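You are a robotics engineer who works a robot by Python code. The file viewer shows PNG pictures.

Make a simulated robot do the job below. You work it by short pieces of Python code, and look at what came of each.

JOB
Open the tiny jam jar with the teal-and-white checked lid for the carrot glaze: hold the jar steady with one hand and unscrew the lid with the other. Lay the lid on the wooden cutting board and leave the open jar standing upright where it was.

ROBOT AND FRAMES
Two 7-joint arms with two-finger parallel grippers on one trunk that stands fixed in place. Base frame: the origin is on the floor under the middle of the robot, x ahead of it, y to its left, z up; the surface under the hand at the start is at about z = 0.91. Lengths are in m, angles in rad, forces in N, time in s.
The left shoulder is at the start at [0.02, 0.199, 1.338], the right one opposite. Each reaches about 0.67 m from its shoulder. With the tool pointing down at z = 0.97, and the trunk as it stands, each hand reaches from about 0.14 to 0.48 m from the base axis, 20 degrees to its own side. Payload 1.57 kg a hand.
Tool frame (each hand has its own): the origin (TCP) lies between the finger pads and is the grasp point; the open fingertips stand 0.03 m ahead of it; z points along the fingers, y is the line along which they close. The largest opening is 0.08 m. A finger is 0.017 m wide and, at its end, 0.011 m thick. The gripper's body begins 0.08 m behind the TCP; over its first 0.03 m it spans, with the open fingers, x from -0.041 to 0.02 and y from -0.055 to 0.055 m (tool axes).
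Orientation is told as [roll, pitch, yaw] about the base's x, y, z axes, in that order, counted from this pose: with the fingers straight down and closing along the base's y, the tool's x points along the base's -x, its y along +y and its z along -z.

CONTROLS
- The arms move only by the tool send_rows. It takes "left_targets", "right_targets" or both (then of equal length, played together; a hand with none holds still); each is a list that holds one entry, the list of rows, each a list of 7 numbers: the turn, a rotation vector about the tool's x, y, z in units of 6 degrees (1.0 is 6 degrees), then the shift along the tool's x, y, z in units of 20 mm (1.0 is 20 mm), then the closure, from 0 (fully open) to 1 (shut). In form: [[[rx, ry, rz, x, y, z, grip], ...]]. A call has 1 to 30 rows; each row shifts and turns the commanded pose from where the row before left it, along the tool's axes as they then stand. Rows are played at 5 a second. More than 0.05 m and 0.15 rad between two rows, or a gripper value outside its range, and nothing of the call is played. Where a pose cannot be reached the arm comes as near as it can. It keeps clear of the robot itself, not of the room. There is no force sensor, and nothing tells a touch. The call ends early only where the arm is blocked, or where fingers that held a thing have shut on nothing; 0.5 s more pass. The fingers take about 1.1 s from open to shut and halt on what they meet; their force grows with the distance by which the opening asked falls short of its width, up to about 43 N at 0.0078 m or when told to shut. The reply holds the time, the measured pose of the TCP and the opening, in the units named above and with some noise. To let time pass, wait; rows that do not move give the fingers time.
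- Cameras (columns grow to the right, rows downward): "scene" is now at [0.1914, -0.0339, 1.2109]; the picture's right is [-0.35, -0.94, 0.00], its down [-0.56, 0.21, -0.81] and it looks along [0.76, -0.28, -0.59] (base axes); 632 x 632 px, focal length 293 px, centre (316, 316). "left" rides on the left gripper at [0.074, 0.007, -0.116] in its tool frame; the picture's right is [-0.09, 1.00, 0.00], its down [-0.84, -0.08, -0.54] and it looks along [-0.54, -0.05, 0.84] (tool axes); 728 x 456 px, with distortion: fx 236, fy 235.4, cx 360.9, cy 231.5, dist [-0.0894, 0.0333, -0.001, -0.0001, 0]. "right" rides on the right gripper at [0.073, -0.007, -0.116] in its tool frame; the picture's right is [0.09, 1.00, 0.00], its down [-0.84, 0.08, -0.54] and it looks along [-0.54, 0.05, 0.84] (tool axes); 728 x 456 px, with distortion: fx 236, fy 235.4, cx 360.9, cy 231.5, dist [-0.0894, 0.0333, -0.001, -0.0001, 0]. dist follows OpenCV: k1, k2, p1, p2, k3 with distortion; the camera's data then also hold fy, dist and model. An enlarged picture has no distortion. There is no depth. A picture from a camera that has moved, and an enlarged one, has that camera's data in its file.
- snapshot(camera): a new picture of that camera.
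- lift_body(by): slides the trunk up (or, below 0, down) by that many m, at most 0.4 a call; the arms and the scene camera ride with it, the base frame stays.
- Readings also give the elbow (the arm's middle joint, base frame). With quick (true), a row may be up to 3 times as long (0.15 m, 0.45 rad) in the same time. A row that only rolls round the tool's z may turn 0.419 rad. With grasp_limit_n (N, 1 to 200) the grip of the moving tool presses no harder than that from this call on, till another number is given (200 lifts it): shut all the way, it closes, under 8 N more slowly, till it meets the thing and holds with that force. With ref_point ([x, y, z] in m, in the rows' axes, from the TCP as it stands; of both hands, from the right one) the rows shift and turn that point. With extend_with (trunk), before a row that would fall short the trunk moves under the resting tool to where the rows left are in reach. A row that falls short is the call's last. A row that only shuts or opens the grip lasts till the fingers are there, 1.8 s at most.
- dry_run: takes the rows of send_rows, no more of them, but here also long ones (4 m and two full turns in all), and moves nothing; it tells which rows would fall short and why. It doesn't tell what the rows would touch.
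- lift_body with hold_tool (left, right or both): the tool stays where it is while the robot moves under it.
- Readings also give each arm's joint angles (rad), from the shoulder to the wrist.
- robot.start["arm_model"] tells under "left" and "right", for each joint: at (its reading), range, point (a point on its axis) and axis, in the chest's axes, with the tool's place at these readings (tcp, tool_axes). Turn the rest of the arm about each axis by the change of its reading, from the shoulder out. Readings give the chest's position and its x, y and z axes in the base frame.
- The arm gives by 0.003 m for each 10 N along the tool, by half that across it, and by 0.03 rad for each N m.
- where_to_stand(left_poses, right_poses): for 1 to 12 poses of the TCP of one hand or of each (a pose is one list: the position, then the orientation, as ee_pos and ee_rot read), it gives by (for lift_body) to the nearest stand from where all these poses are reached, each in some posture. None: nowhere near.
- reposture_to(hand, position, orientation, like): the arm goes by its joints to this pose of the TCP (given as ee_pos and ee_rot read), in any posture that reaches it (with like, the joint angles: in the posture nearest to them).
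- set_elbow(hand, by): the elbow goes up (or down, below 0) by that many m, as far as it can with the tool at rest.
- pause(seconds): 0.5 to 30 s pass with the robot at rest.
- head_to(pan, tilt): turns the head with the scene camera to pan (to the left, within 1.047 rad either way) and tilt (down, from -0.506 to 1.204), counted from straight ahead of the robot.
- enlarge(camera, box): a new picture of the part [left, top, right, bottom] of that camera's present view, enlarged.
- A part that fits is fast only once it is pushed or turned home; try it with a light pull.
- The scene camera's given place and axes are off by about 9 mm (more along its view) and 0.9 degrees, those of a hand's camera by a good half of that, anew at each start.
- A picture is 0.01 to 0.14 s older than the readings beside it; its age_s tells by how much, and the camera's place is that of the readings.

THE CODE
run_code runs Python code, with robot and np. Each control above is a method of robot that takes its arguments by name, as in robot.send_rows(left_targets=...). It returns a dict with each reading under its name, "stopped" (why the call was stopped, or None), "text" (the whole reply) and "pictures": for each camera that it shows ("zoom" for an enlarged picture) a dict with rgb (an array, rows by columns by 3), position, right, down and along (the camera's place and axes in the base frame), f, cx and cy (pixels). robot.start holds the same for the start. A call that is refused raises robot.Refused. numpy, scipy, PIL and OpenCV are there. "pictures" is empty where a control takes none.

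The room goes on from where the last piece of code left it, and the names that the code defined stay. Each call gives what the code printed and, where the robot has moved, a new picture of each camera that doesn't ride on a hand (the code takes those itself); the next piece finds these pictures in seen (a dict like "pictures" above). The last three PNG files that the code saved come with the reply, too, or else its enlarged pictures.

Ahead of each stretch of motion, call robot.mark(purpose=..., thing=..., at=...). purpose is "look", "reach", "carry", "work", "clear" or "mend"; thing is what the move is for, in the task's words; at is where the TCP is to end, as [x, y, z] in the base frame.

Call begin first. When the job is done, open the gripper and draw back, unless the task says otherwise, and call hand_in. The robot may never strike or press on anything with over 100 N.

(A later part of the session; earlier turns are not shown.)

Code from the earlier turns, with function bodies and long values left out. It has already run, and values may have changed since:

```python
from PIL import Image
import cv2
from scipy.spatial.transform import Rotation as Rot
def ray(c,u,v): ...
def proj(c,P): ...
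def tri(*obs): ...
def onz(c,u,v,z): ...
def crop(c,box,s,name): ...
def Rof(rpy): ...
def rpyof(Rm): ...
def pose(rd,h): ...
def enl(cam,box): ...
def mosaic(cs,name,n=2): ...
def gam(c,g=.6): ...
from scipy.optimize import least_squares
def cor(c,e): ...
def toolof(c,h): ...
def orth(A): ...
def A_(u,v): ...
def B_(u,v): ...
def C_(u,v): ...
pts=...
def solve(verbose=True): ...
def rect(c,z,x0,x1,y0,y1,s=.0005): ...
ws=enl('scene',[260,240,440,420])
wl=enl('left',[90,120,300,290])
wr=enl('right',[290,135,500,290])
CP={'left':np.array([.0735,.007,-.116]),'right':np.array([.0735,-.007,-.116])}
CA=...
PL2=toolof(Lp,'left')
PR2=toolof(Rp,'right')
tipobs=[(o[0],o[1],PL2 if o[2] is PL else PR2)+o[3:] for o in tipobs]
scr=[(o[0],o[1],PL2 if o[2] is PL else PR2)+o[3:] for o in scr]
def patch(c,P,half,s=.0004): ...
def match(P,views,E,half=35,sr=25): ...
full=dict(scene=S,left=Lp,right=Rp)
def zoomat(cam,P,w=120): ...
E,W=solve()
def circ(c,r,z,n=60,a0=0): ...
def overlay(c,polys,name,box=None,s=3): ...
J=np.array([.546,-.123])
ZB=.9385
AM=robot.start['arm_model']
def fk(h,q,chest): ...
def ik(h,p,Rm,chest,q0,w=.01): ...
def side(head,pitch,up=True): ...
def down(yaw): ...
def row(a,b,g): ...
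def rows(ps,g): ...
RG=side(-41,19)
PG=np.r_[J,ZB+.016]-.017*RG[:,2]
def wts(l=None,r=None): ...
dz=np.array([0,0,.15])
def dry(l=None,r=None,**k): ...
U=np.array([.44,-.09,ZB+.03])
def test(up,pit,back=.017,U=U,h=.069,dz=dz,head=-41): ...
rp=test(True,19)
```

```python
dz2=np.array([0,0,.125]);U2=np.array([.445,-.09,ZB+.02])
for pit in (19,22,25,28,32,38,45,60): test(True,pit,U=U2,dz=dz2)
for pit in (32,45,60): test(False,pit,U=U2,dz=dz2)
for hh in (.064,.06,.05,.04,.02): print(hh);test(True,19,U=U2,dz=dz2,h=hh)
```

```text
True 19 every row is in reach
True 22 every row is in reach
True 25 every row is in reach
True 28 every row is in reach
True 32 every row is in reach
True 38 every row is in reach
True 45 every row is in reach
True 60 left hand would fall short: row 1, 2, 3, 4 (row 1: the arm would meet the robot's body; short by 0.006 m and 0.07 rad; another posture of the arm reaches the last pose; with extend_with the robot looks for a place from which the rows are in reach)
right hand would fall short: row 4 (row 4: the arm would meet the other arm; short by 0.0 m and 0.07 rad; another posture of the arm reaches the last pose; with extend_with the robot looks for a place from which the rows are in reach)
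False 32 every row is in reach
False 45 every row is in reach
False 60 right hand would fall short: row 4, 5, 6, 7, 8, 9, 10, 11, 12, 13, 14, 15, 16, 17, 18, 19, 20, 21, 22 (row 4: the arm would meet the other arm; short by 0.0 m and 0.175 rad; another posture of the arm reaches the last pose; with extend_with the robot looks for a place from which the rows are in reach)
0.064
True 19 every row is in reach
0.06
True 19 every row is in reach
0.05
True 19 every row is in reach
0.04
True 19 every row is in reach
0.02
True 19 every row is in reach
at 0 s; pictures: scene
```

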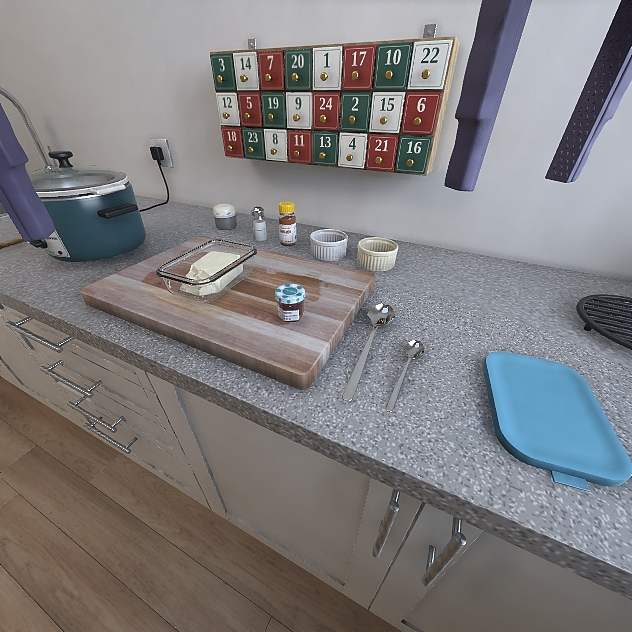

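```python
def iksw(h,p,Rm,chest,sw,q0):
    sh=chest+np.array(AM[h]['point'][1]);wr_=p-.21*Rm[:,2];u=(wr_-sh)/np.linalg.norm(wr_-sh)
    dn=np.array([0,0,-1.]);dn-=u*(dn@u);dn/=np.linalg.norm(dn);out=np.cross(u,dn)*(1 if h=='left' else -1)
    def r(q):
        a,B,P=fk(h,q,chest);e=P[3]-sh
        return np.r_[(a-p)*10,Rot.from_matrix(B@Rm.T).as_rotvec()*2,np.arctan2(e@out,e@dn)-np.radians(sw),1e-4*(q-q0)]
    s=least_squares(r,q0,bounds=([-9,-9,-9,0,-9,-9,-9],[9,9,9,9,9,0 if h=='left' else 9,9]));return s.x,s.cost
for cz_ in (1.21,1.19):
  ch=np.array([0,-.001,cz_]);print('chest',cz_)
  for nm,p,Rm in (('pre',PG-.08*RG[:,2],RG),('grasp',PG,RG),('U',U2+[0,0,.016]-.017*RG[:,2],RG)):
    for sw in (0,15,30,45,60,75,90,105):
        q,c=iksw('left',p,Rm,ch,sw,np.array([1,0,-1,1,.5,-.4,-2.7]));print(nm,sw,q.round(2),round(c,5),fk('left',q,ch)[2][3].round(3))
```

```text
chest 1.21
pre 0 [ 0.37 -0.15 -0.37  1.53  0.44 -0.76 -3.57] 0.0 [0.128 0.152 1.   ]
pre 15 [ 0.45  0.   -0.56  1.53  0.42 -0.68 -3.31] 0.0 [0.145 0.184 1.005]
pre 30 [ 0.56  0.14 -0.77  1.53  0.38 -0.61 -3.03] 0.0 [0.163 0.213 1.017]
pre 45 [ 0.7   0.25 -0.99  1.53  0.28 -0.55 -2.7 ] 0.0 [0.183 0.236 1.037]
pre 60 [ 0.86  0.33 -1.23  1.53  0.15 -0.51 -2.33] 0.0 [0.203 0.252 1.064]
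pre 75 [ 1.04  0.37 -1.49  1.53 -0.01 -0.49 -1.94] 0.0 [0.222 0.259 1.094]
pre 90 [ 1.23  0.36 -1.75  1.53 -0.18 -0.51 -1.55] 0.0 [0.238 0.258 1.127]
pre 105 [ 1.4   0.31 -2.    1.53 -0.3  -0.56 -1.19] 0.0 [0.25  0.247 1.16 ]
grasp 0 [ 0.72 -0.31 -0.34  0.79  0.65 -0.41 -3.83] 0.0 [0.186 0.116 1.057]
grasp 15 [ 0.76 -0.23 -0.57  0.79  0.68 -0.34 -3.61] 0.0 [0.194 0.13  1.059]
grasp 30 [ 0.82 -0.15 -0.8   0.79  0.66 -0.28 -3.34] 0.0 [0.204 0.143 1.065]
grasp 45 [ 0.9  -0.09 -1.04  0.79  0.57 -0.22 -2.99] 0.0 [0.213 0.153 1.074]
grasp 60 [ 0.99 -0.06 -1.28  0.79  0.32 -0.17 -2.5 ] 0.0 [0.223 0.16  1.086]
grasp 75 [ 1.09 -0.04 -1.51  0.79 -0.08 -0.16 -1.85] 0.0 [0.231 0.163 1.1  ]
grasp 90 [ 1.18 -0.05 -1.75  0.79 -0.43 -0.18 -1.25] 0.0 [0.238 0.161 1.115]
grasp 105 [ 1.27 -0.07 -1.99  0.79 -0.61 -0.24 -0.82] 0.0 [0.243 0.157 1.13 ]
U 0 [ 0.23 -0.13 -0.5   1.71  0.28 -0.76 -3.42] 0.0 [0.097 0.155 0.986]
U 15 [ 0.34  0.03 -0.67  1.71  0.23 -0.71 -3.12] 0.0 [0.119 0.189 0.991]
U 30 [ 0.47  0.17 -0.86  1.71  0.15 -0.67 -2.81] 0.0 [0.143 0.218 1.004]
U 45 [ 0.63  0.27 -1.08  1.71  0.05 -0.65 -2.47] 0.0 [0.169 0.241 1.026]
U 60 [ 0.82  0.34 -1.32  1.71 -0.06 -0.65 -2.14] 0.0 [0.195 0.255 1.055]
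U 75 [ 1.02  0.37 -1.57  1.71 -0.15 -0.67 -1.81] 0.0 [0.218 0.26  1.088]
U 90 [ 1.22  0.35 -1.82  1.71 -0.23 -0.71 -1.49] 0.0 [0.237 0.255 1.123]
U 105 [ 1.41  0.28 -2.06  1.71 -0.29 -0.76 -1.2 ] 0.0 [0.251 0.241 1.159]
chest 1.19
pre 0 [ 0.4  -0.16 -0.37  1.59  0.4  -0.83 -3.53] 0.0 [0.133 0.15  0.983]
pre 15 [ 0.48 -0.   -0.55  1.59  0.41 -0.76 -3.28] 0.0 [0.15  0.184 0.988]
pre 30 [ 0.59  0.14 -0.75  1.59  0.38 -0.68 -3.01] 0.0 [0.168 0.214 1.001]
pre 45 [ 0.73  0.26 -0.97  1.59  0.32 -0.62 -2.71] 0.0 [0.188 0.238 1.023]
pre 60 [ 0.89  0.34 -1.21  1.59  0.21 -0.56 -2.37] 0.0 [0.208 0.255 1.05 ]
pre 75 [ 1.08  0.38 -1.47  1.59  0.08 -0.54 -2.  ] 0.0 [0.225 0.263 1.083]
pre 90 [ 1.27  0.38 -1.73  1.59 -0.07 -0.54 -1.62] 0.0 [0.24  0.262 1.118]
pre 105 [ 1.46  0.33 -1.98  1.59 -0.21 -0.56 -1.26] 0.0 [0.251 0.252 1.153]
grasp 0 [ 0.71 -0.31 -0.34  0.9   0.53 -0.49 -3.71] 0.0 [0.185 0.116 1.035]
grasp 15 [ 0.76 -0.21 -0.57  0.9   0.56 -0.43 -3.48] 0.0 [0.194 0.134 1.037]
grasp 30 [ 0.83 -0.13 -0.8   0.9   0.56 -0.37 -3.22] 0.0 [0.205 0.149 1.044]
grasp 45 [ 0.91 -0.06 -1.03  0.9   0.5  -0.31 -2.91] 0.0 [0.216 0.161 1.056]
grasp 60 [ 1.01 -0.02 -1.26  0.9   0.36 -0.26 -2.52] 0.0 [0.227 0.169 1.07 ]
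grasp 75 [ 1.12  0.01 -1.5   0.9   0.12 -0.23 -2.04] 0.0 [0.236 0.173 1.087]
grasp 90 [ 1.23  0.   -1.74  0.9  -0.16 -0.23 -1.51] 0.0 [0.244 0.172 1.106]
grasp 105 [ 1.33 -0.03 -1.97  0.9  -0.38 -0.26 -1.04] 0.0 [0.249 0.167 1.124]
U 0 [ 0.26 -0.14 -0.49  1.76  0.26 -0.84 -3.39] 0.0 [0.102 0.152 0.968]
U 15 [ 0.36  0.02 -0.66  1.76  0.23 -0.79 -3.11] 0.0 [0.124 0.187 0.973]
U 30 [ 0.5   0.16 -0.85  1.76  0.17 -0.75 -2.81] 0.0 [0.149 0.218 0.988]
U 45 [ 0.66  0.28 -1.06  1.76  0.1  -0.72 -2.5 ] 0.0 [0.175 0.241 1.011]
U 60 [ 0.85  0.35 -1.29  1.77  0.02 -0.71 -2.18] 0.0 [0.2   0.257 1.041]
U 75 [ 1.05  0.38 -1.54  1.77 -0.07 -0.71 -1.86] 0.0 [0.222 0.263 1.076]
U 90 [ 1.26  0.36 -1.8   1.77 -0.15 -0.74 -1.55] 0.0 [0.24  0.259 1.114]
U 105 [ 1.46  0.3  -2.03  1.77 -0.21 -0.77 -1.25] 0.0 [0.253 0.246 1.151]
at 0 s; pictures: none, as the robot has not moved
```

```python
robot.mark(purpose='reach',thing='jam jar',at=[float(v) for v in PG])
rd=robot.lift_body(by=-.13);print(rd['text'])
def snap(h): return robot.snapshot(camera=h)['pictures'][h]
def now(h): return toolof(snap(h),h)
cur={h:now(h) for h in('left','right')}
for h in cur: print(h,cur[h][0],rpyof(cur[h][1]))
def ramp(n,k=3):
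    v=np.minimum(1,np.minimum(np.arange(1,n+1),np.arange(n,0,-1))/(k+1.));return np.cumsum(v)/v.sum()
def bez(P,t):
    P=[np.array(p,float) for p in P]
    while len(P)>1: P=[a+(b-a)*t for a,b in zip(P[:-1],P[1:])]
    return P[0]
def handpts(w):
    f=[[sx*.009,sy*(w/2+t),z] for sx in(1,-1) for sy in(1,-1) for z,tt in((.03,.011),(0,.02),(-.04,.025),(-.08,.025)) for t in(0,tt)]
    b=[[x,y,z] for x in(-.041,.02) for y in(-.055,0,.055) for z in(-.08,-.11,-.15)]
    c=[[.095,y,z] for y in(-.025,.025) for z in(-.105,-.15)]
    return np.array(f+b+c)
def clear(ps,w):
    out=[]
    for p,Rm in ps:
        Q=p+handpts(w)@Rm.T
        db=np.minimum((Q[:,:2]-[.467,-.0597])@[.708,-.706],(Q[:,:2]-[.4329,-.1206])@[.708,.706]);dc=(Q[:,:2]-[.2672,-.1951])@[.709,-.705]
        out.append(min(np.maximum(-db,Q[:,2]-ZB).min(),np.maximum(-dc,Q[:,2]-.91).min()))
    return np.round(out,3)
PRE=PG-.075*RG[:,2]+[0,0,.003]
ax=np.array([np.sin(np.radians(-41)),-np.cos(np.radians(-41)),0])
lp=[cur['left']]+[(bez([cur['left'][0],PRE-.07*RG[:,2]+[0,0,.025],PRE],s),Rot.from_rotvec(ax*np.radians(71)*t).as_matrix()@down(-221*t)) for t,s in zip(ramp(30,2),ramp(30,3))]
print(np.abs(lp[-1][1]-RG).max(),clear(lp,.08))
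RS=np.array([.385,-.19,1.058])
rp=[cur['right']]+[(bez([cur['right'][0],RS],t),down(-236*t)) for t in ramp(30,2)]
lr=rows(lp,0);rr=rows(rp,0)
print(np.linalg.norm(np.array(lr)[:,:3],axis=1).max()*np.radians(6),np.linalg.norm(np.array(rr)[:,:3],axis=1).max()*np.radians(6))
print(dry(l=lr,r=rr))
```

```text
time_s: 2.2
left_ee_pos: [0.3943, 0.1069, 1.0486]
left_ee_rot: [-0.001, 0.001, 0.001]
left_gripper_width: 0.0801
left_joint angles: [1.36, 0.323, -1.0, 1.381, 1.25, -2.011, 0.927]
left_elbow: [0.2503, 0.254, 1.1717]
right_ee_pos: [0.3441, -0.2348, 1.0679]
right_ee_rot: [0.0, -0.003, 0.0]
right_gripper_width: 0.08
right_joint angles: [1.361, 0.864, -0.984, 1.761, -1.632, 2.012, -2.299]
right_elbow: [0.1864, -0.3677, 1.1851]
trunk travel left (down, up): [-0.583, 0.657]
chest position: [0.0004, 0.0002, 1.2072]
chest axes: [[1.0, 0.0, 0.0], [0.0, 1.0, 0.0], [0.0, 0.0, 1.0]]
head pan, tilt: [-0.354, 0.634]
left [0.394  0.1064 1.0471] [-0.0003  0.0005 -0.0007]
right [ 0.3446 -0.2331  1.0688] [-0.0001 -0.0011  0.0013]
2.498001805406602e-16 [0.107 0.107 0.107 0.107 0.104 0.103 0.101 0.098 0.09  0.079 0.077 0.076
 0.076 0.071 0.066 0.062 0.058 0.055 0.052 0.045 0.035 0.029 0.021 0.017
 0.015 0.016 0.018 0.021 0.026 0.029 0.031]
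0.14468018302993854 0.14710632266809406
every row is in reach
at 2 s; pictures: scene
```

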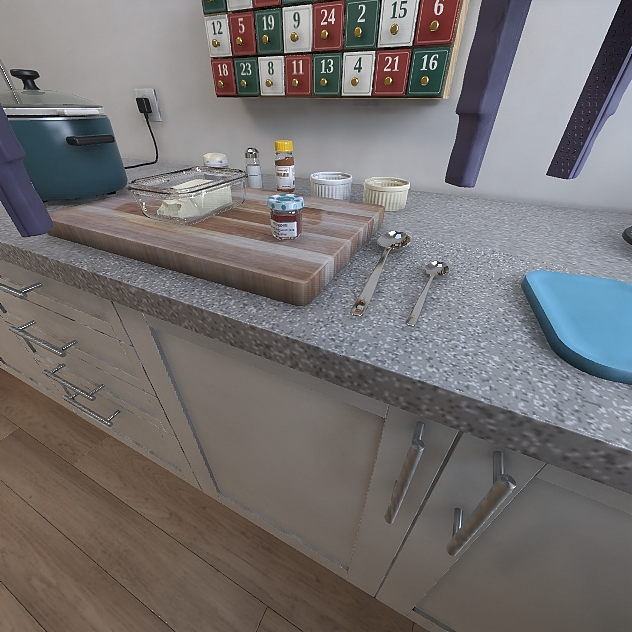

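```python
def refresh():
    for cam in full: full[cam]=snap(cam)
refresh()
def jarmod(C,zb=ZB,a0=np.radians(139)): return [circ(C,.0215,zb+.046),circ(C,.0227,zb+.039),circ(C,.02,zb+.0237,6,a0),circ(C,.018,zb,6,a0),circ(C,.0113,zb+.0467)]
def ovimg(c,polys,s=1):
    overlay(c,polys,'/tmp/t.png',None,s);return np.array(Image.open('/tmp/t.png'))
Pj=np.r_[J,.965]
z2={cam:zoomat(cam,Pj,w) for cam,w in(('scene',70),('left',120),('right',120))}
overlay(cor(z2['scene'],E['scene']),jarmod(J),'a.png',None,1.5)
mosaic([full['left'],full['right'],ovimg(cor(z2['left'],E['left']),jarmod(J)),ovimg(cor(z2['right'],E['right']),jarmod(J))],'b.png')
print(full['scene']['position'],full['scene']['along'])
```

```text
b.png 728 456
[ 0.1914 -0.0339  1.0801] [ 0.7555 -0.2798 -0.5923]
at 2 s; pictures: a.png, t.png, b.png
```

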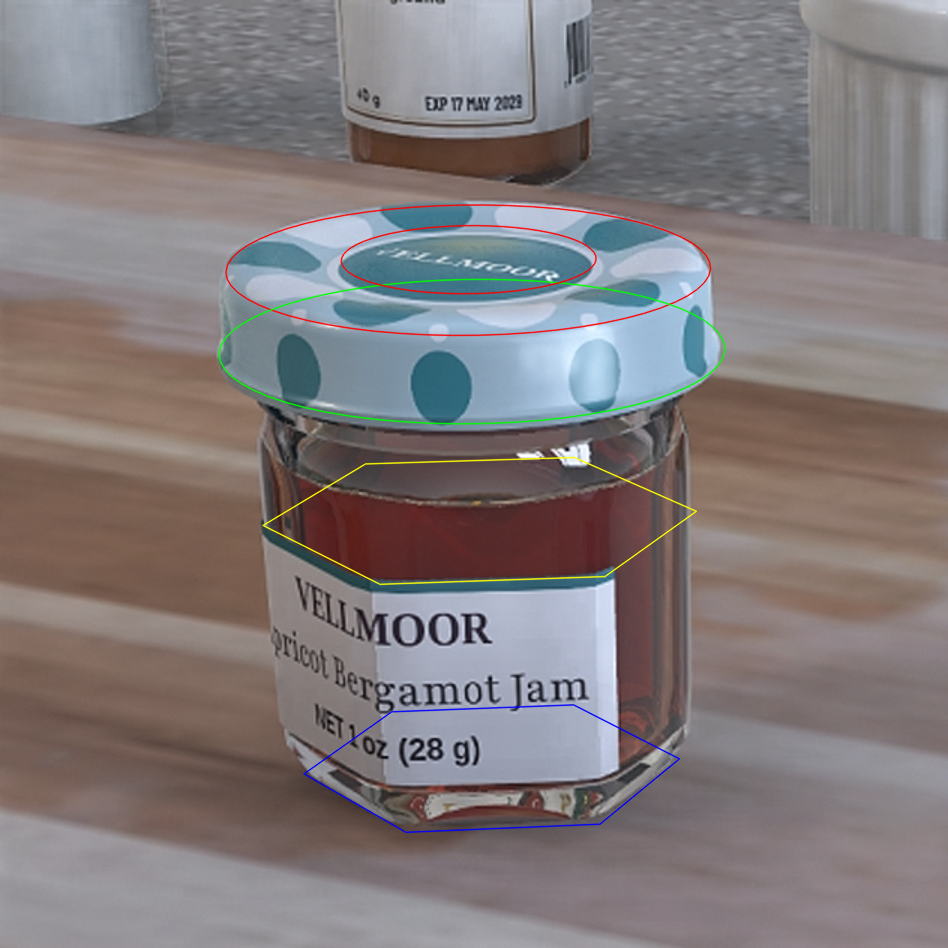

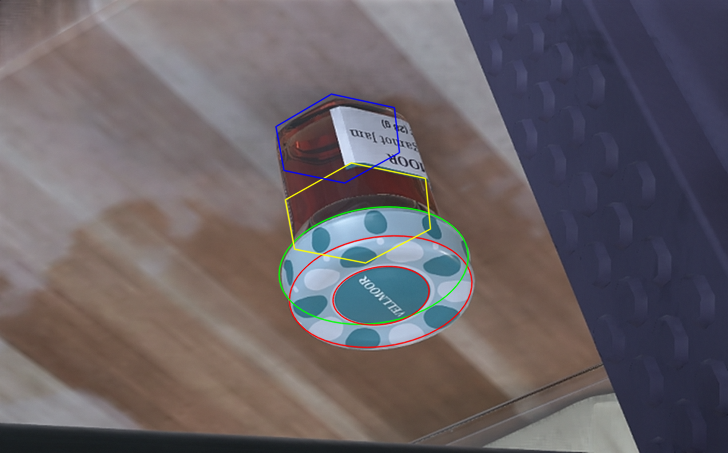

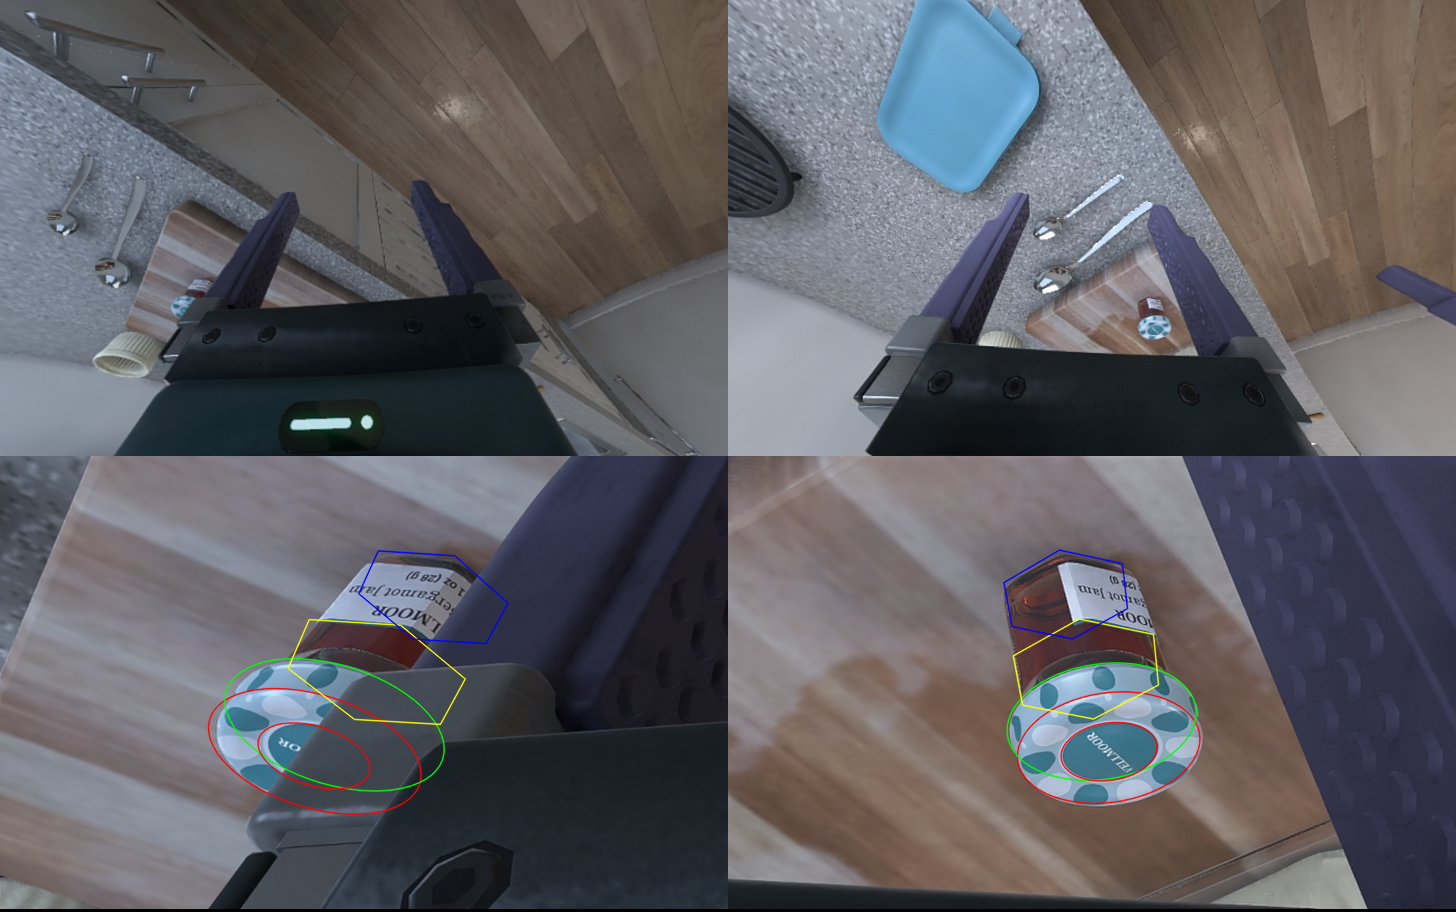

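```python
import io
def ovimg(c,polys,s=1):
    im=np.array(Image.fromarray(c['rgb']).resize((int(c['rgb'].shape[1]*s),int(c['rgb'].shape[0]*s)),Image.BICUBIC))
    for k,p in enumerate(polys):
        cv2.polylines(im,[np.round(proj(c,p)*s*16).astype(np.int32)],False,[(255,0,0),(0,255,0),(255,255,0),(0,0,255)][k%4],1,cv2.LINE_AA,4)
    return im
cur={'left':(np.array([.3936,.1063,1.0472]),down(0)),'right':(np.array([.3443,-.2343,1.0675]),down(0))}
def go(lp=None,lg=None,rp=None,rg=None,**k):
    global rd
    if lp is not None: k['left_targets']=[rows([cur['left']]+lp,lg)]
    if rp is not None: k['right_targets']=[rows([cur['right']]+rp,rg)]
    rd=robot.send_rows(**k);print(rd['stopped']);print(rd['text'])
    for h,p in(('left',lp),('right',rp)):
        if p is not None: cur[h]=p[-1]
    for h in cur:
        a=pose(rd,h);print(h,'err',a[0]-cur[h][0],Rot.from_matrix(a[1]@cur[h][1].T).as_rotvec())
lp=[(bez([cur['left'][0],PRE-.08*RG[:,2]+[0,0,.035],PRE],s),Rot.from_rotvec(ax*np.radians(71)*t).as_matrix()@down(-221*t)) for t,s in zip(ramp(30,2),ramp(30,3))]
print(clear(lp,.08).min())
rp=[(bez([cur['right'][0],RS],t),down(-236*t)) for t in ramp(30,2)]
t=dry(l=rows([cur['left']]+lp,0),r=rows([cur['right']]+rp,0));print(t)
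if t.startswith('every'):
    robot.mark(purpose='reach',thing='jam jar',at=[float(v) for v in PG])
    go(lp,0,rp,0)
    refresh();mosaic([full['left'],full['right']],'a.png',1)
```

```text
0.018
every row is in reach
None
time_s: 8.6
left_ee_pos: [0.4811, -0.0651, 0.9861]
left_ee_rot: [0.006, 1.239, 2.434]
left_gripper_width: 0.0801
left_joint angles: [1.18, 0.347, -1.655, 1.511, -0.089, -0.497, -1.698]
left_elbow: [0.2363, 0.255, 1.1141]
right_ee_pos: [0.3841, -0.1908, 1.0581]
right_ee_rot: [0.006, 0.0, 2.162]
right_gripper_width: 0.08
right_joint angles: [1.634, 0.693, -1.407, 1.513, -1.532, 1.78, 1.806]
right_elbow: [0.2204, -0.3323, 1.2241]
left joints allow a turn about the tool's z of: [2.094, -3.665]
right joints allow a turn about the tool's z of: [1.047, -4.712]
trunk travel left (down, up): [-0.583, 0.657]
chest position: [0.0003, -0.0012, 1.2059]
chest axes: [[1.0, 0.0, 0.0], [0.0, 1.0, 0.0], [0.0, 0.0, 1.0]]
head pan, tilt: [-0.354, 0.634]
left err [ 0.0008  0.0008 -0.0014] [-0.0014  0.0014  0.0023]
right err [-0.0009 -0.0008  0.0001] [-0.0033  0.005  -0.0022]
a.png 728 456
at 9 s; pictures: scene, a.png
```

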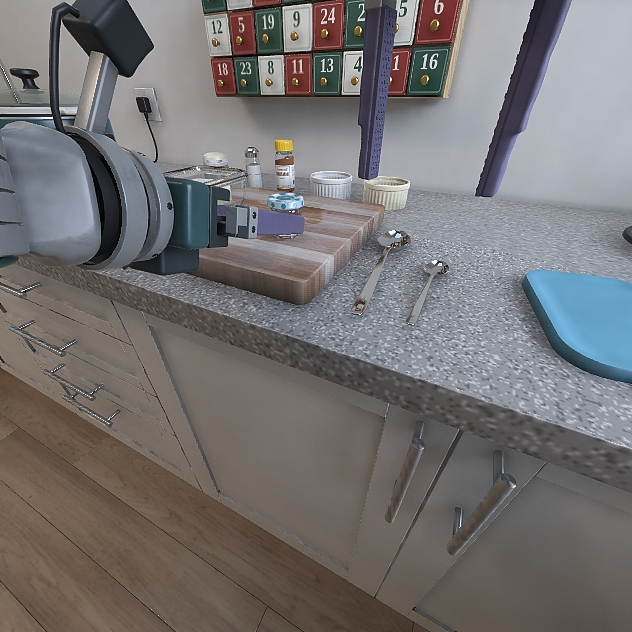

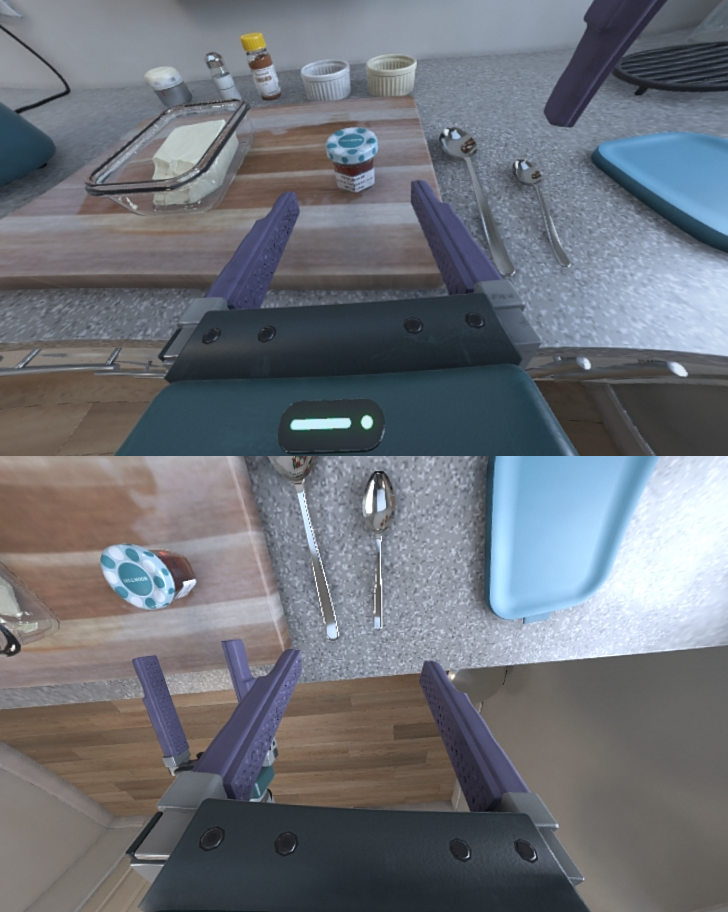

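```python
z3={cam:zoomat(cam,Pj,w) for cam,w in(('left',160),('right',160))}
hs=enl('scene',[20,0,320,300])
def box(c,A,lo,hi):
    V=np.array([[x,y,z] for x in(lo[0],hi[0]) for y in(lo[1],hi[1]) for z in(lo[2],hi[2])])
    return c+V[[0,1,3,2,0,4,5,1,5,7,3,7,6,2,6,4]]@A.T
p,Rm=cur['left']
polys=[box(p+Rm@CP['left'],Rm@CA['left'],[-.021,-.021,-.025],[.021,.021,0]),box(p,Rm,[-.041,-.04,-.11],[.02,.04,-.08]),box(p,Rm,[-.0085,.04,-.08],[.0085,.051,.03])]
Image.fromarray(ovimg(cor(dict(hs,rgb=gam(hs,.7)),E['scene']),polys,2)).save('a.png')
mosaic([ovimg(cor(z3[h],E[h]),jarmod(J),1.3) for h in('left','right')],'b.png',1)
```

```text
b.png 946 588
at 9 s; pictures: a.png, b.png
```

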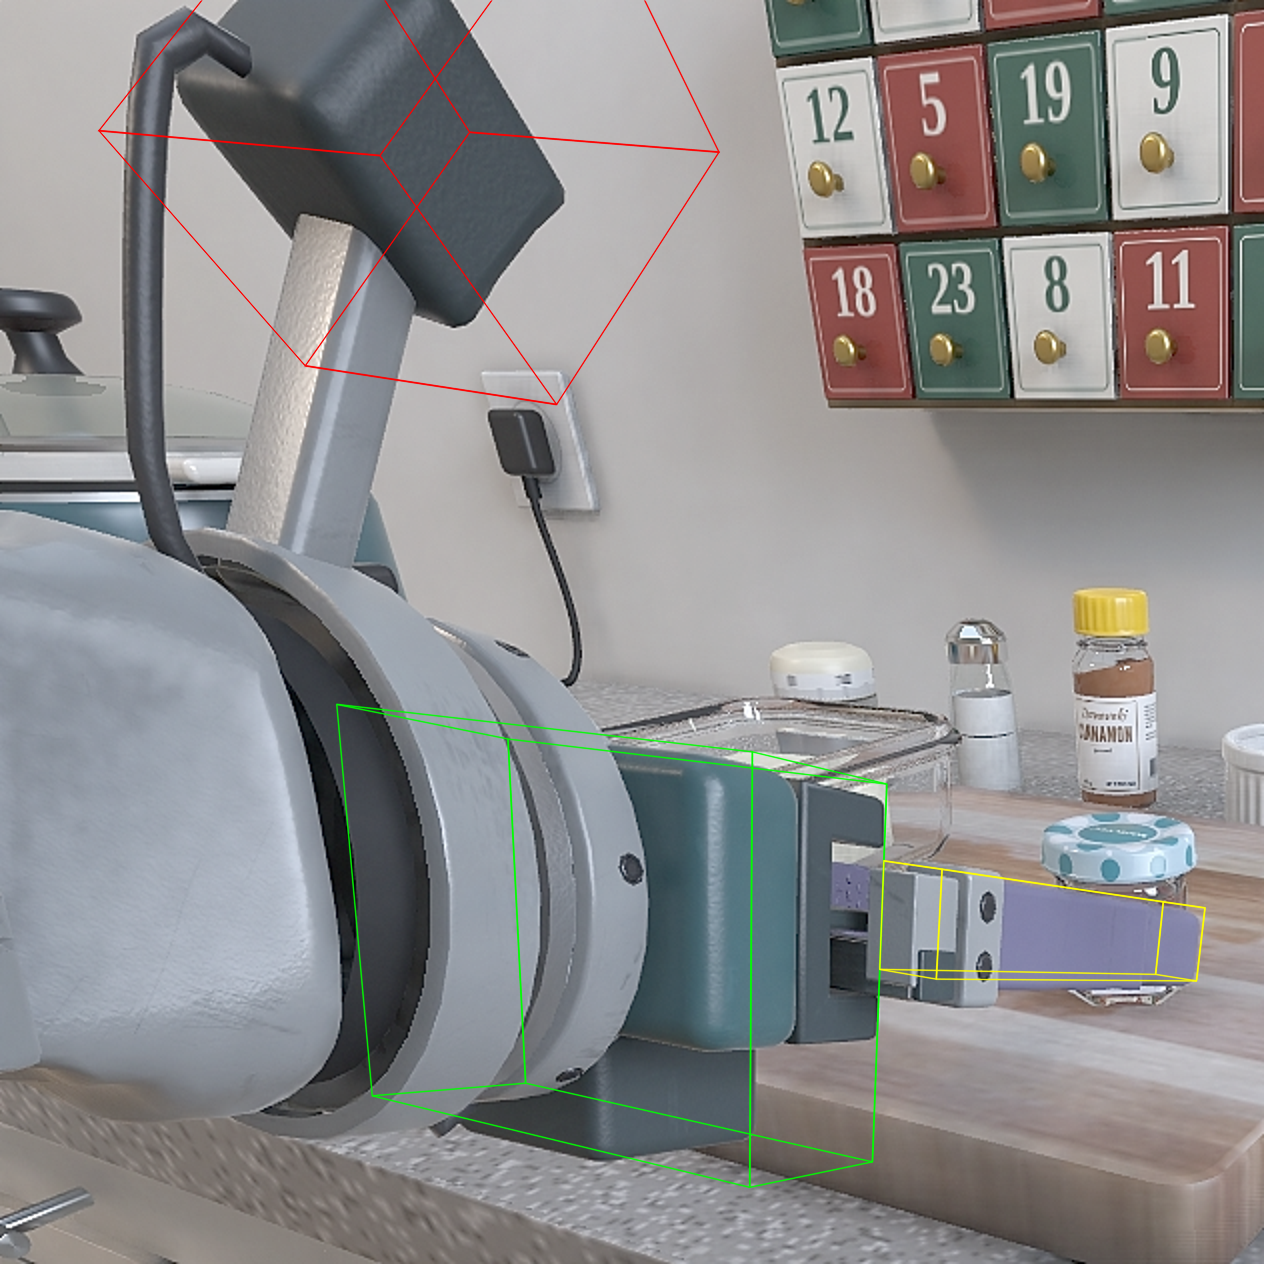

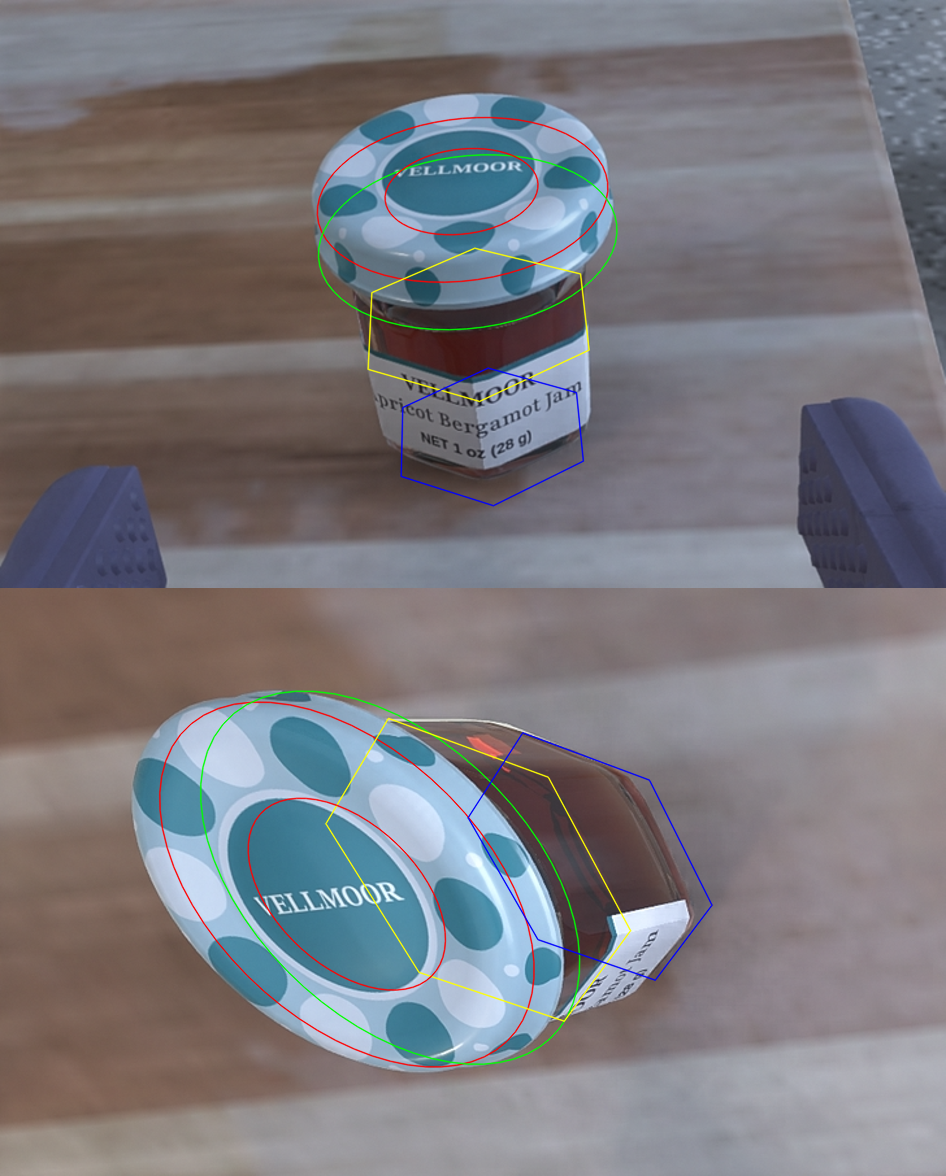

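```python
def D_(u,v): return ('left',z3['left'],u/1.3,v/1.3)
def F_(u,v): return ('right',z3['right'],u/1.3,(v-588)/1.3)
def G_(u,v): return ('scene',z2['scene'],u/1.5,v/1.5)
pts['lid']+=[D_(460,171),F_(329,893),G_(466,264),('right',z2['right'],381,296)]
pts['R']+=[D_(514,166),F_(392,892),G_(549,276)]
pts['d1']+=[D_(513,244),F_(510,970),G_(438,332)]
pts['d2']+=[F_(474,859)]
pts['teal1']+=[D_(568,172),F_(469,913)]
pts['teal2']+=[D_(465,236),F_(420,1032)]
pts['labTM']+=[D_(476,384),G_(373,583)]
pts['labBM']+=[D_(484,470),G_(385,783)]
for h in cur: print(h,toolof(full[h],h)[0],rd[h+'_ee_pos'],cur[h][0])
for k,P in enumerate([(.378,-.12,.91),(.33,-.19,.91),(.38,-.29,.91),(.45,-.38,.91),(.55,-.4,.91),(.6,-.21,.9385),(.58,-.185,.9385),(.52,-.17,.9385),(.49,-.135,.9385),(.42,-.2,.91),(.5,-.34,.91)]):
    P=np.array(P);vs=[('scene',ws),('left',wl),('right',wr)]+[(cam,zoomat(cam,P,150)) for cam in('scene','left','right')];vs=[v for v in vs if v[1] is not None]
    o,sc=match(P,vs,E);print(P,sc)
    if len(o)>2: pts['e%d'%k]=o
def solve(verbose=True):
    names=list(pts)
    key=lambda c:tuple(np.round(c['position'],4))
    shots=sorted({key(o[1]) for n in names for o in pts[n]});si={s:i for i,s in enumerate(shots)};ns=len(shots);o0=25+6*ns
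    x0=np.r_[E['scene'],E['left'],E['right'],.008,.03,0,.02,-.089,.034,.018,np.zeros(6*ns),np.concatenate([tri(*[(cor(o[1],E[o[0]]),*o[2:]) for o in pts[n]])[0] for n in names])]
    grp={}
    for i,n in enumerate(names):
        for cam,c,u,v in pts[n]: grp.setdefault(id(c),[cam,c,[],[]]);grp[id(c)][2].append(i);grp[id(c)][3].append((u,v))
    def res(x):
        E=dict(scene=x[:6],left=x[6:12],right=x[12:18]);w,zt,dy,xs,zs_,y1,y2=x[18:25];D=x[25:o0].reshape(-1,6);X=x[o0:].reshape(-1,3)
        r=[E['scene'][:3]/[.005,.005,.008],E['scene'][3:]/.01,(D/[.0007,.0007,.0007,.001,.001,.001]).ravel()]
        for h in('left','right'): r+=[E[h][:3]/.004,E[h][3:]/.007]
        r+=[[(w-.008)/.001,(zt-.03)/.001,dy/.0007,(xs-.02)/.002,(zs_+.092)/.02]]
        for cam,c,P,sx,y,u,v in tipobs:
            r.append((proj(cor(c,E[cam]),P[0]+P[1]@[sx*w,y+np.sign(y)*dy,zt])[0]-[u,v])/c['f']/(.006 if cam=='scene' else .002))
        for cam,c,P,k,u,v in scr:
            r.append((proj(cor(c,E[cam]),P[0]+P[1]@[xs,[-y1,-y2,y2,y1][k],zs_])[0]-[u,v])/c['f']/.004)
        for cam,c,ii,uv in grp.values(): r.append(((proj(cor(c,E[cam]+D[si[key(c)]]),X[ii])-uv)/c['f']/.0012).ravel())
        for zz in(.91,.9385):
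            m=X[np.abs(x0[o0:].reshape(-1,3)[:,2]-zz)<.003,2];r.append((m-m.mean())/.0005)
        return np.concatenate(r)
    s=least_squares(res,x0,x_scale=.01,loss='soft_l1',max_nfev=30);x=s.x
    sd=np.sqrt(np.diag(np.linalg.inv(s.jac.T@s.jac)))
    En=dict(scene=x[:6],left=x[6:12],right=x[12:18]);W={n:x[o0+3*i:o0+3+3*i] for i,n in enumerate(names)}
    print(s.cost,En,x[18:25],'maxres',np.sort(np.abs(s.fun))[-5:])
    for k in shots: print(np.array(k),x[25+6*si[k]:31+6*si[k]])
    for i,n in enumerate(names): print(n,W[n],sd[o0+3*i:o0+3+3*i])
    return En,W
E,W=solve()
mosaic([ovimg(cor(z3[h],E[h]),jarmod(W['lid'][:2],W['lid'][2]-.0467),1.3) for h in('left','right')],'b.png',1)
```

```text
left [ 0.4809 -0.0667  0.9878] [0.4811, -0.0651, 0.9861] [ 0.4803 -0.0659  0.9875]
right [ 0.3836 -0.19    1.0603] [0.3841, -0.1908, 1.0581] [ 0.385 -0.19   1.058]
[ 0.378 -0.12   0.91 ] [0.32, 0.31, 0.3, 0.18, 0.31]
[ 0.33 -0.19  0.91] [1.0, 1.0, 1.0, 1.0, 1.0]
[ 0.38 -0.29  0.91] [0.17, 0.17, 0.16, 0.22, 0.17]
[ 0.45 -0.38  0.91] [1.0, 1.0, 1.0, 1.0]
[ 0.55 -0.4   0.91] [0.53, 0.33, 0.53, 0.52]
[ 0.6    -0.21    0.9385] [0.91, 0.91, 0.93, 0.36]
[ 0.58   -0.185   0.9385] [0.4, 0.98, 0.98, 0.24, 0.57]
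[ 0.52   -0.17    0.9385] [0.96, 0.95, 0.95, 0.89, 0.94]
[ 0.49   -0.135   0.9385] [0.98, 0.98, 0.98, 0.39, 0.98]
[ 0.42 -0.2   0.91] [0.62, 0.83, 0.97, 0.62, 0.56]
[ 0.5  -0.34  0.91] [0.97, 0.22, 0.98, 0.97]
134.33056028516643 {'scene': array([ 0.004 ,  0.0026, -0.0043,  0.0061, -0.0108, -0.0204]), 'left': array([ 0.0031,  0.007 , -0.0052, -0.0061,  0.0097,  0.0042]), 'right': array([-0.0015, -0.0014,  0.0048,  0.0058,  0.0048, -0.0026])} [ 0.008   0.029   0.0006  0.0189 -0.0893  0.0337  0.0185] maxres [ 6.4975 10.7468 18.8322 19.226  37.6592]
[ 0.1914 -0.0339  1.0788] [ 0.     -0.0004 -0.0002  0.0003  0.0001  0.0001]
[ 0.1914 -0.0339  1.0801] [ 0.0002 -0.      0.      0.0001  0.0001  0.    ]
[ 0.1914 -0.0339  1.2109] [ 0.0001  0.0003 -0.     -0.0002 -0.0001  0.0001]
[ 0.271  -0.2402  1.1847] [-0.0002  0.0001  0.     -0.     -0.0001  0.0001]
[ 0.2713 -0.2411  1.3133] [ 0.0002 -0.0002 -0.0001  0.0001 -0.      0.0001]
[0.3187 0.1127 1.2919] [-0.0001  0.0007 -0.0001 -0.0002 -0.0001 -0.0002]
[ 0.4116 -0.0156  1.095 ] [-0.      0.0003 -0.0003 -0.0001 -0.      0.0001]
[ 0.4307 -0.247   1.1762] [-0.0004 -0.0005  0.0007  0.0002  0.0001 -0.0002]
lid [ 0.5466 -0.1234  0.9872] [0.0007 0.0005 0.0009]
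R [ 0.5402 -0.1289  0.9877] [0.0007 0.0005 0.0009]
d1 [ 0.5279 -0.117   0.9861] [0.0011 0.0009 0.0011]
d2 [ 0.5375 -0.1348  0.9796] [0.0009 0.0007 0.0012]
teal1 [ 0.5319 -0.1325  0.9881] [0.0007 0.0005 0.0009]
teal2 [ 0.5331 -0.1125  0.9877] [0.0007 0.0005 0.0009]
labTM [ 0.5315 -0.1097  0.9646] [0.0009 0.0006 0.001 ]
labTR [ 0.5282 -0.1288  0.9643] [0.0009 0.0006 0.0011]
labBM [ 0.5319 -0.11    0.9462] [0.0009 0.0006 0.0011]
labBR [ 0.5279 -0.129   0.9461] [0.0009 0.0006 0.0011]
c0 [ 0.3794 -0.1204  0.9117] [0.0006 0.0005 0.0011]
c1 [ 0.3301 -0.1905  0.9117] [0.0006 0.0006 0.0011]
c2 [ 0.3004 -0.2205  0.9116] [0.0006 0.0006 0.0011]
c3 [ 0.3807 -0.29    0.9117] [0.0006 0.0007 0.0011]
c4 [ 0.4514 -0.3796  0.9116] [0.0008 0.001  0.0011]
c5 [ 0.5516 -0.3991  0.9117] [0.0011 0.0013 0.0011]
c6 [ 0.4022 -0.4995  0.9118] [0.0009 0.0013 0.0011]
c7 [ 0.5023 -0.4993  0.9117] [0.001  0.0013 0.0011]
c8 [ 0.4488 -0.0553  0.9116] [0.0007 0.0005 0.0011]
c9 [0.5281 0.0251 0.9116] [0.001  0.0006 0.0011]
c10 [0.6172 0.1154 0.9117] [0.0013 0.0008 0.0011]
e5 [ 0.6006 -0.21    0.9414] [0.001  0.0008 0.001 ]
e6 [ 0.5808 -0.1851  0.9414] [0.0008 0.0006 0.001 ]
e7 [ 0.5197 -0.1698  0.9416] [0.0006 0.0005 0.001 ]
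e8 [ 0.4898 -0.1346  0.9416] [0.0006 0.0005 0.001 ]
e9 [ 0.421  -0.1998  0.9118] [0.0005 0.0005 0.001 ]
e10 [ 0.5013 -0.3401  0.9118] [0.0008 0.001  0.0011]
b.png 946 588
at 9 s; pictures: b.png
```

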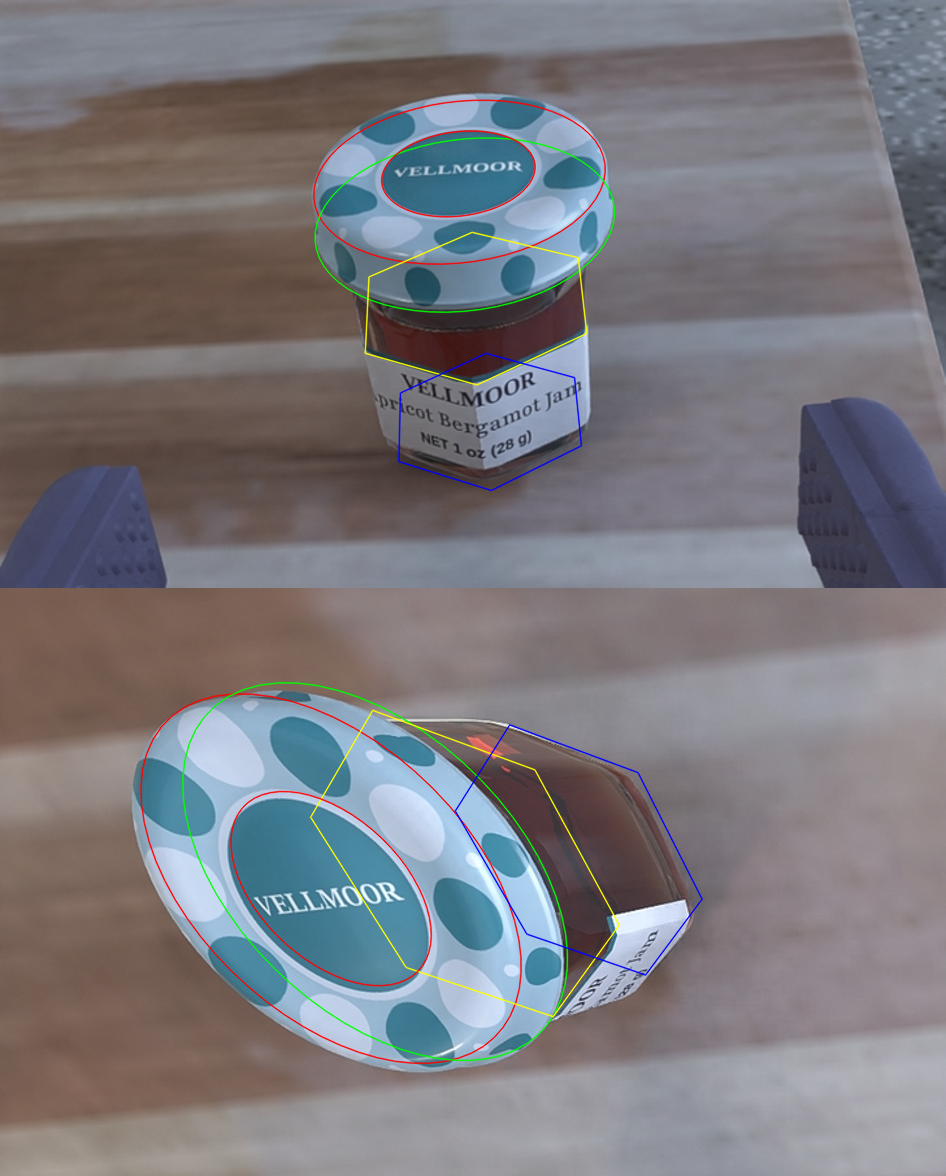

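```python
pts['d1']=[o for o in pts['d1'] if o[1] is not z3['right']]
pts['d2']=[o for o in pts['d2'] if o[1] is not z3['right']]+[F_(510,970)]
E,W=solve()
cl=cor(z3['left'],E['left']);zl_=W['labTM'][2]
a,b,c=[onz(cl,u/1.3,v/1.3,zl_) for u,v in((363,351),(476,384),(586,331))];print(a,b,c,np.degrees(np.arctan2(*(a-c)[1::-1]))-90,np.linalg.norm(a-c))
```

```text
29.522549052556307 {'scene': array([ 0.004 ,  0.0025, -0.0043,  0.0058, -0.0107, -0.0205]), 'left': array([ 0.0031,  0.0069, -0.0051, -0.0064,  0.0099,  0.0041]), 'right': array([-0.0015, -0.0015,  0.0048,  0.0055,  0.0046, -0.0027])} [ 0.008   0.0291  0.0006  0.019  -0.0892  0.0337  0.0185] maxres [1.642  1.7212 1.9379 2.0502 2.5753]
[ 0.1914 -0.0339  1.0788] [ 0.0001 -0.0003 -0.0002  0.0002  0.0001  0.    ]
[ 0.1914 -0.0339  1.0801] [ 0.0001 -0.0002 -0.0001  0.0001  0.0001  0.    ]
[ 0.1914 -0.0339  1.2109] [ 0.0001  0.0003 -0.     -0.0002 -0.0002  0.0001]
[ 0.271  -0.2402  1.1847] [-0.0003  0.0001  0.0001 -0.     -0.0002  0.0001]
[ 0.2713 -0.2411  1.3133] [ 0.0003 -0.0003 -0.0001  0.0002 -0.      0.    ]
[0.3187 0.1127 1.2919] [-0.0002  0.0006 -0.0002 -0.0002 -0.0002 -0.0003]
[ 0.4116 -0.0156  1.095 ] [-0.0001  0.0003 -0.0003 -0.0001  0.      0.0001]
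[ 0.4307 -0.247   1.1762] [-0.0005 -0.0008  0.0008  0.0002  0.     -0.0001]
lid [ 0.5467 -0.1234  0.9871] [0.0007 0.0005 0.0009]
R [ 0.5403 -0.129   0.9876] [0.0007 0.0005 0.0009]
d1 [ 0.5266 -0.1158  0.9874] [0.0008 0.0005 0.0009]
d2 [ 0.526  -0.1287  0.9877] [0.0007 0.0005 0.0009]
teal1 [ 0.5321 -0.1326  0.9879] [0.0007 0.0005 0.0009]
teal2 [ 0.5332 -0.1126  0.9875] [0.0007 0.0005 0.0009]
labTM [ 0.5314 -0.1096  0.9647] [0.0009 0.0006 0.001 ]
labTR [ 0.5281 -0.1288  0.9644] [0.0009 0.0006 0.0011]
labBM [ 0.5317 -0.1099  0.9464] [0.001  0.0006 0.0011]
labBR [ 0.5278 -0.1289  0.9461] [0.0009 0.0006 0.0011]
c0 [ 0.3794 -0.1204  0.9117] [0.0006 0.0005 0.0011]
c1 [ 0.3301 -0.1904  0.9116] [0.0006 0.0006 0.0011]
c2 [ 0.3004 -0.2205  0.9116] [0.0006 0.0006 0.0011]
c3 [ 0.3807 -0.29    0.9116] [0.0006 0.0007 0.0011]
c4 [ 0.4514 -0.3795  0.9116] [0.0008 0.001  0.0011]
c5 [ 0.5516 -0.3991  0.9116] [0.0011 0.0013 0.0011]
c6 [ 0.4022 -0.4995  0.9117] [0.0009 0.0013 0.0011]
c7 [ 0.5023 -0.4992  0.9117] [0.001  0.0014 0.0011]
c8 [ 0.4488 -0.0552  0.9116] [0.0007 0.0005 0.0011]
c9 [0.528  0.0251 0.9116] [0.001  0.0006 0.0011]
c10 [0.6171 0.1154 0.9117] [0.0013 0.0008 0.0011]
e5 [ 0.6006 -0.21    0.9413] [0.001  0.0008 0.001 ]
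e6 [ 0.5809 -0.1851  0.9412] [0.0008 0.0006 0.0011]
e7 [ 0.5199 -0.1698  0.9414] [0.0007 0.0005 0.001 ]
e8 [ 0.4899 -0.1346  0.9415] [0.0006 0.0005 0.001 ]
e9 [ 0.4211 -0.1998  0.9117] [0.0006 0.0005 0.001 ]
e10 [ 0.5013 -0.3402  0.9117] [0.0008 0.0011 0.0011]
[ 0.5504 -0.1035  0.9647] [ 0.5311 -0.1099  0.9647] [ 0.5276 -0.1297  0.9647] -41.00134726344811 0.03476150361291762
at 9 s; pictures: none, as the robot has not moved
```

```python
from scipy.spatial.transform import Slerp
J=np.array([.5465,-.1233]);ZB=.9412
RG=side(-41,18);PG=np.r_[J,ZB+.0155]-.017*RG[:,2]
def sl(A,B,t): return Rot.from_rotvec(Rot.from_matrix(B@A.T).as_rotvec()*t).as_matrix()@A
def path(a,b,n,via=(),k=3): return [(bez([a[0],*via,b[0]],t),sl(a[1],b[1],t)) for t in ramp(n,k)]
lp=path(cur['left'],(PG,RG),9);lg=list(np.linspace(.04,.32,9))
print(clear(lp,.06))
lp+=[lp[-1]];lg+=[1]
t=dry(l=rows([cur['left']]+lp,lg));print(t)
if t.startswith('every'):
    robot.mark(purpose='reach',thing='jam jar',at=[float(v) for v in PG])
    go(lp,lg)
    refresh();z4={cam:zoomat(cam,Pj,w) for cam,w in(('scene',106),('left',220),('right',220))}
    mosaic([ovimg(cor(z4[h],E[h]),jarmod(J,.9406)) for h in('left','right','scene')]+[full['left']],'a.png')
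```

```text
[0.027 0.025 0.022 0.018 0.013 0.009 0.006 0.004 0.003]
every row is in reach
None
time_s: 11.7
left_ee_pos: [0.5331, -0.1134, 0.9615]
left_ee_rot: [0.005, 1.254, 2.433]
left_gripper_width: 0.0362
left_joint angles: [1.108, -0.033, -1.559, 0.808, -0.209, -0.173, -1.669]
left_elbow: [0.2336, 0.1657, 1.1007]
right_ee_pos: [0.3839, -0.1906, 1.0583]
right_ee_rot: [0.006, 0.0, 2.163]
right_gripper_width: 0.08
right_joint angles: [1.634, 0.693, -1.407, 1.513, -1.532, 1.78, 1.805]
right_elbow: [0.2204, -0.3323, 1.2241]
left joints allow a turn about the tool's z of: [2.793, -3.491]
trunk travel left (down, up): [-0.583, 0.657]
chest position: [0.0003, -0.0012, 1.2059]
chest axes: [[1.0, 0.0, 0.0], [0.0, 1.0, 0.0], [0.0, 0.0, 1.0]]
head pan, tilt: [-0.354, 0.634]
left err [-0.0012 -0.0007 -0.0005] [0.0005 0.003  0.0022]
right err [-0.0011 -0.0006  0.0003] [-0.0034  0.005  -0.0012]
a.png 728 632
at 12 s; pictures: scene, a.png
```

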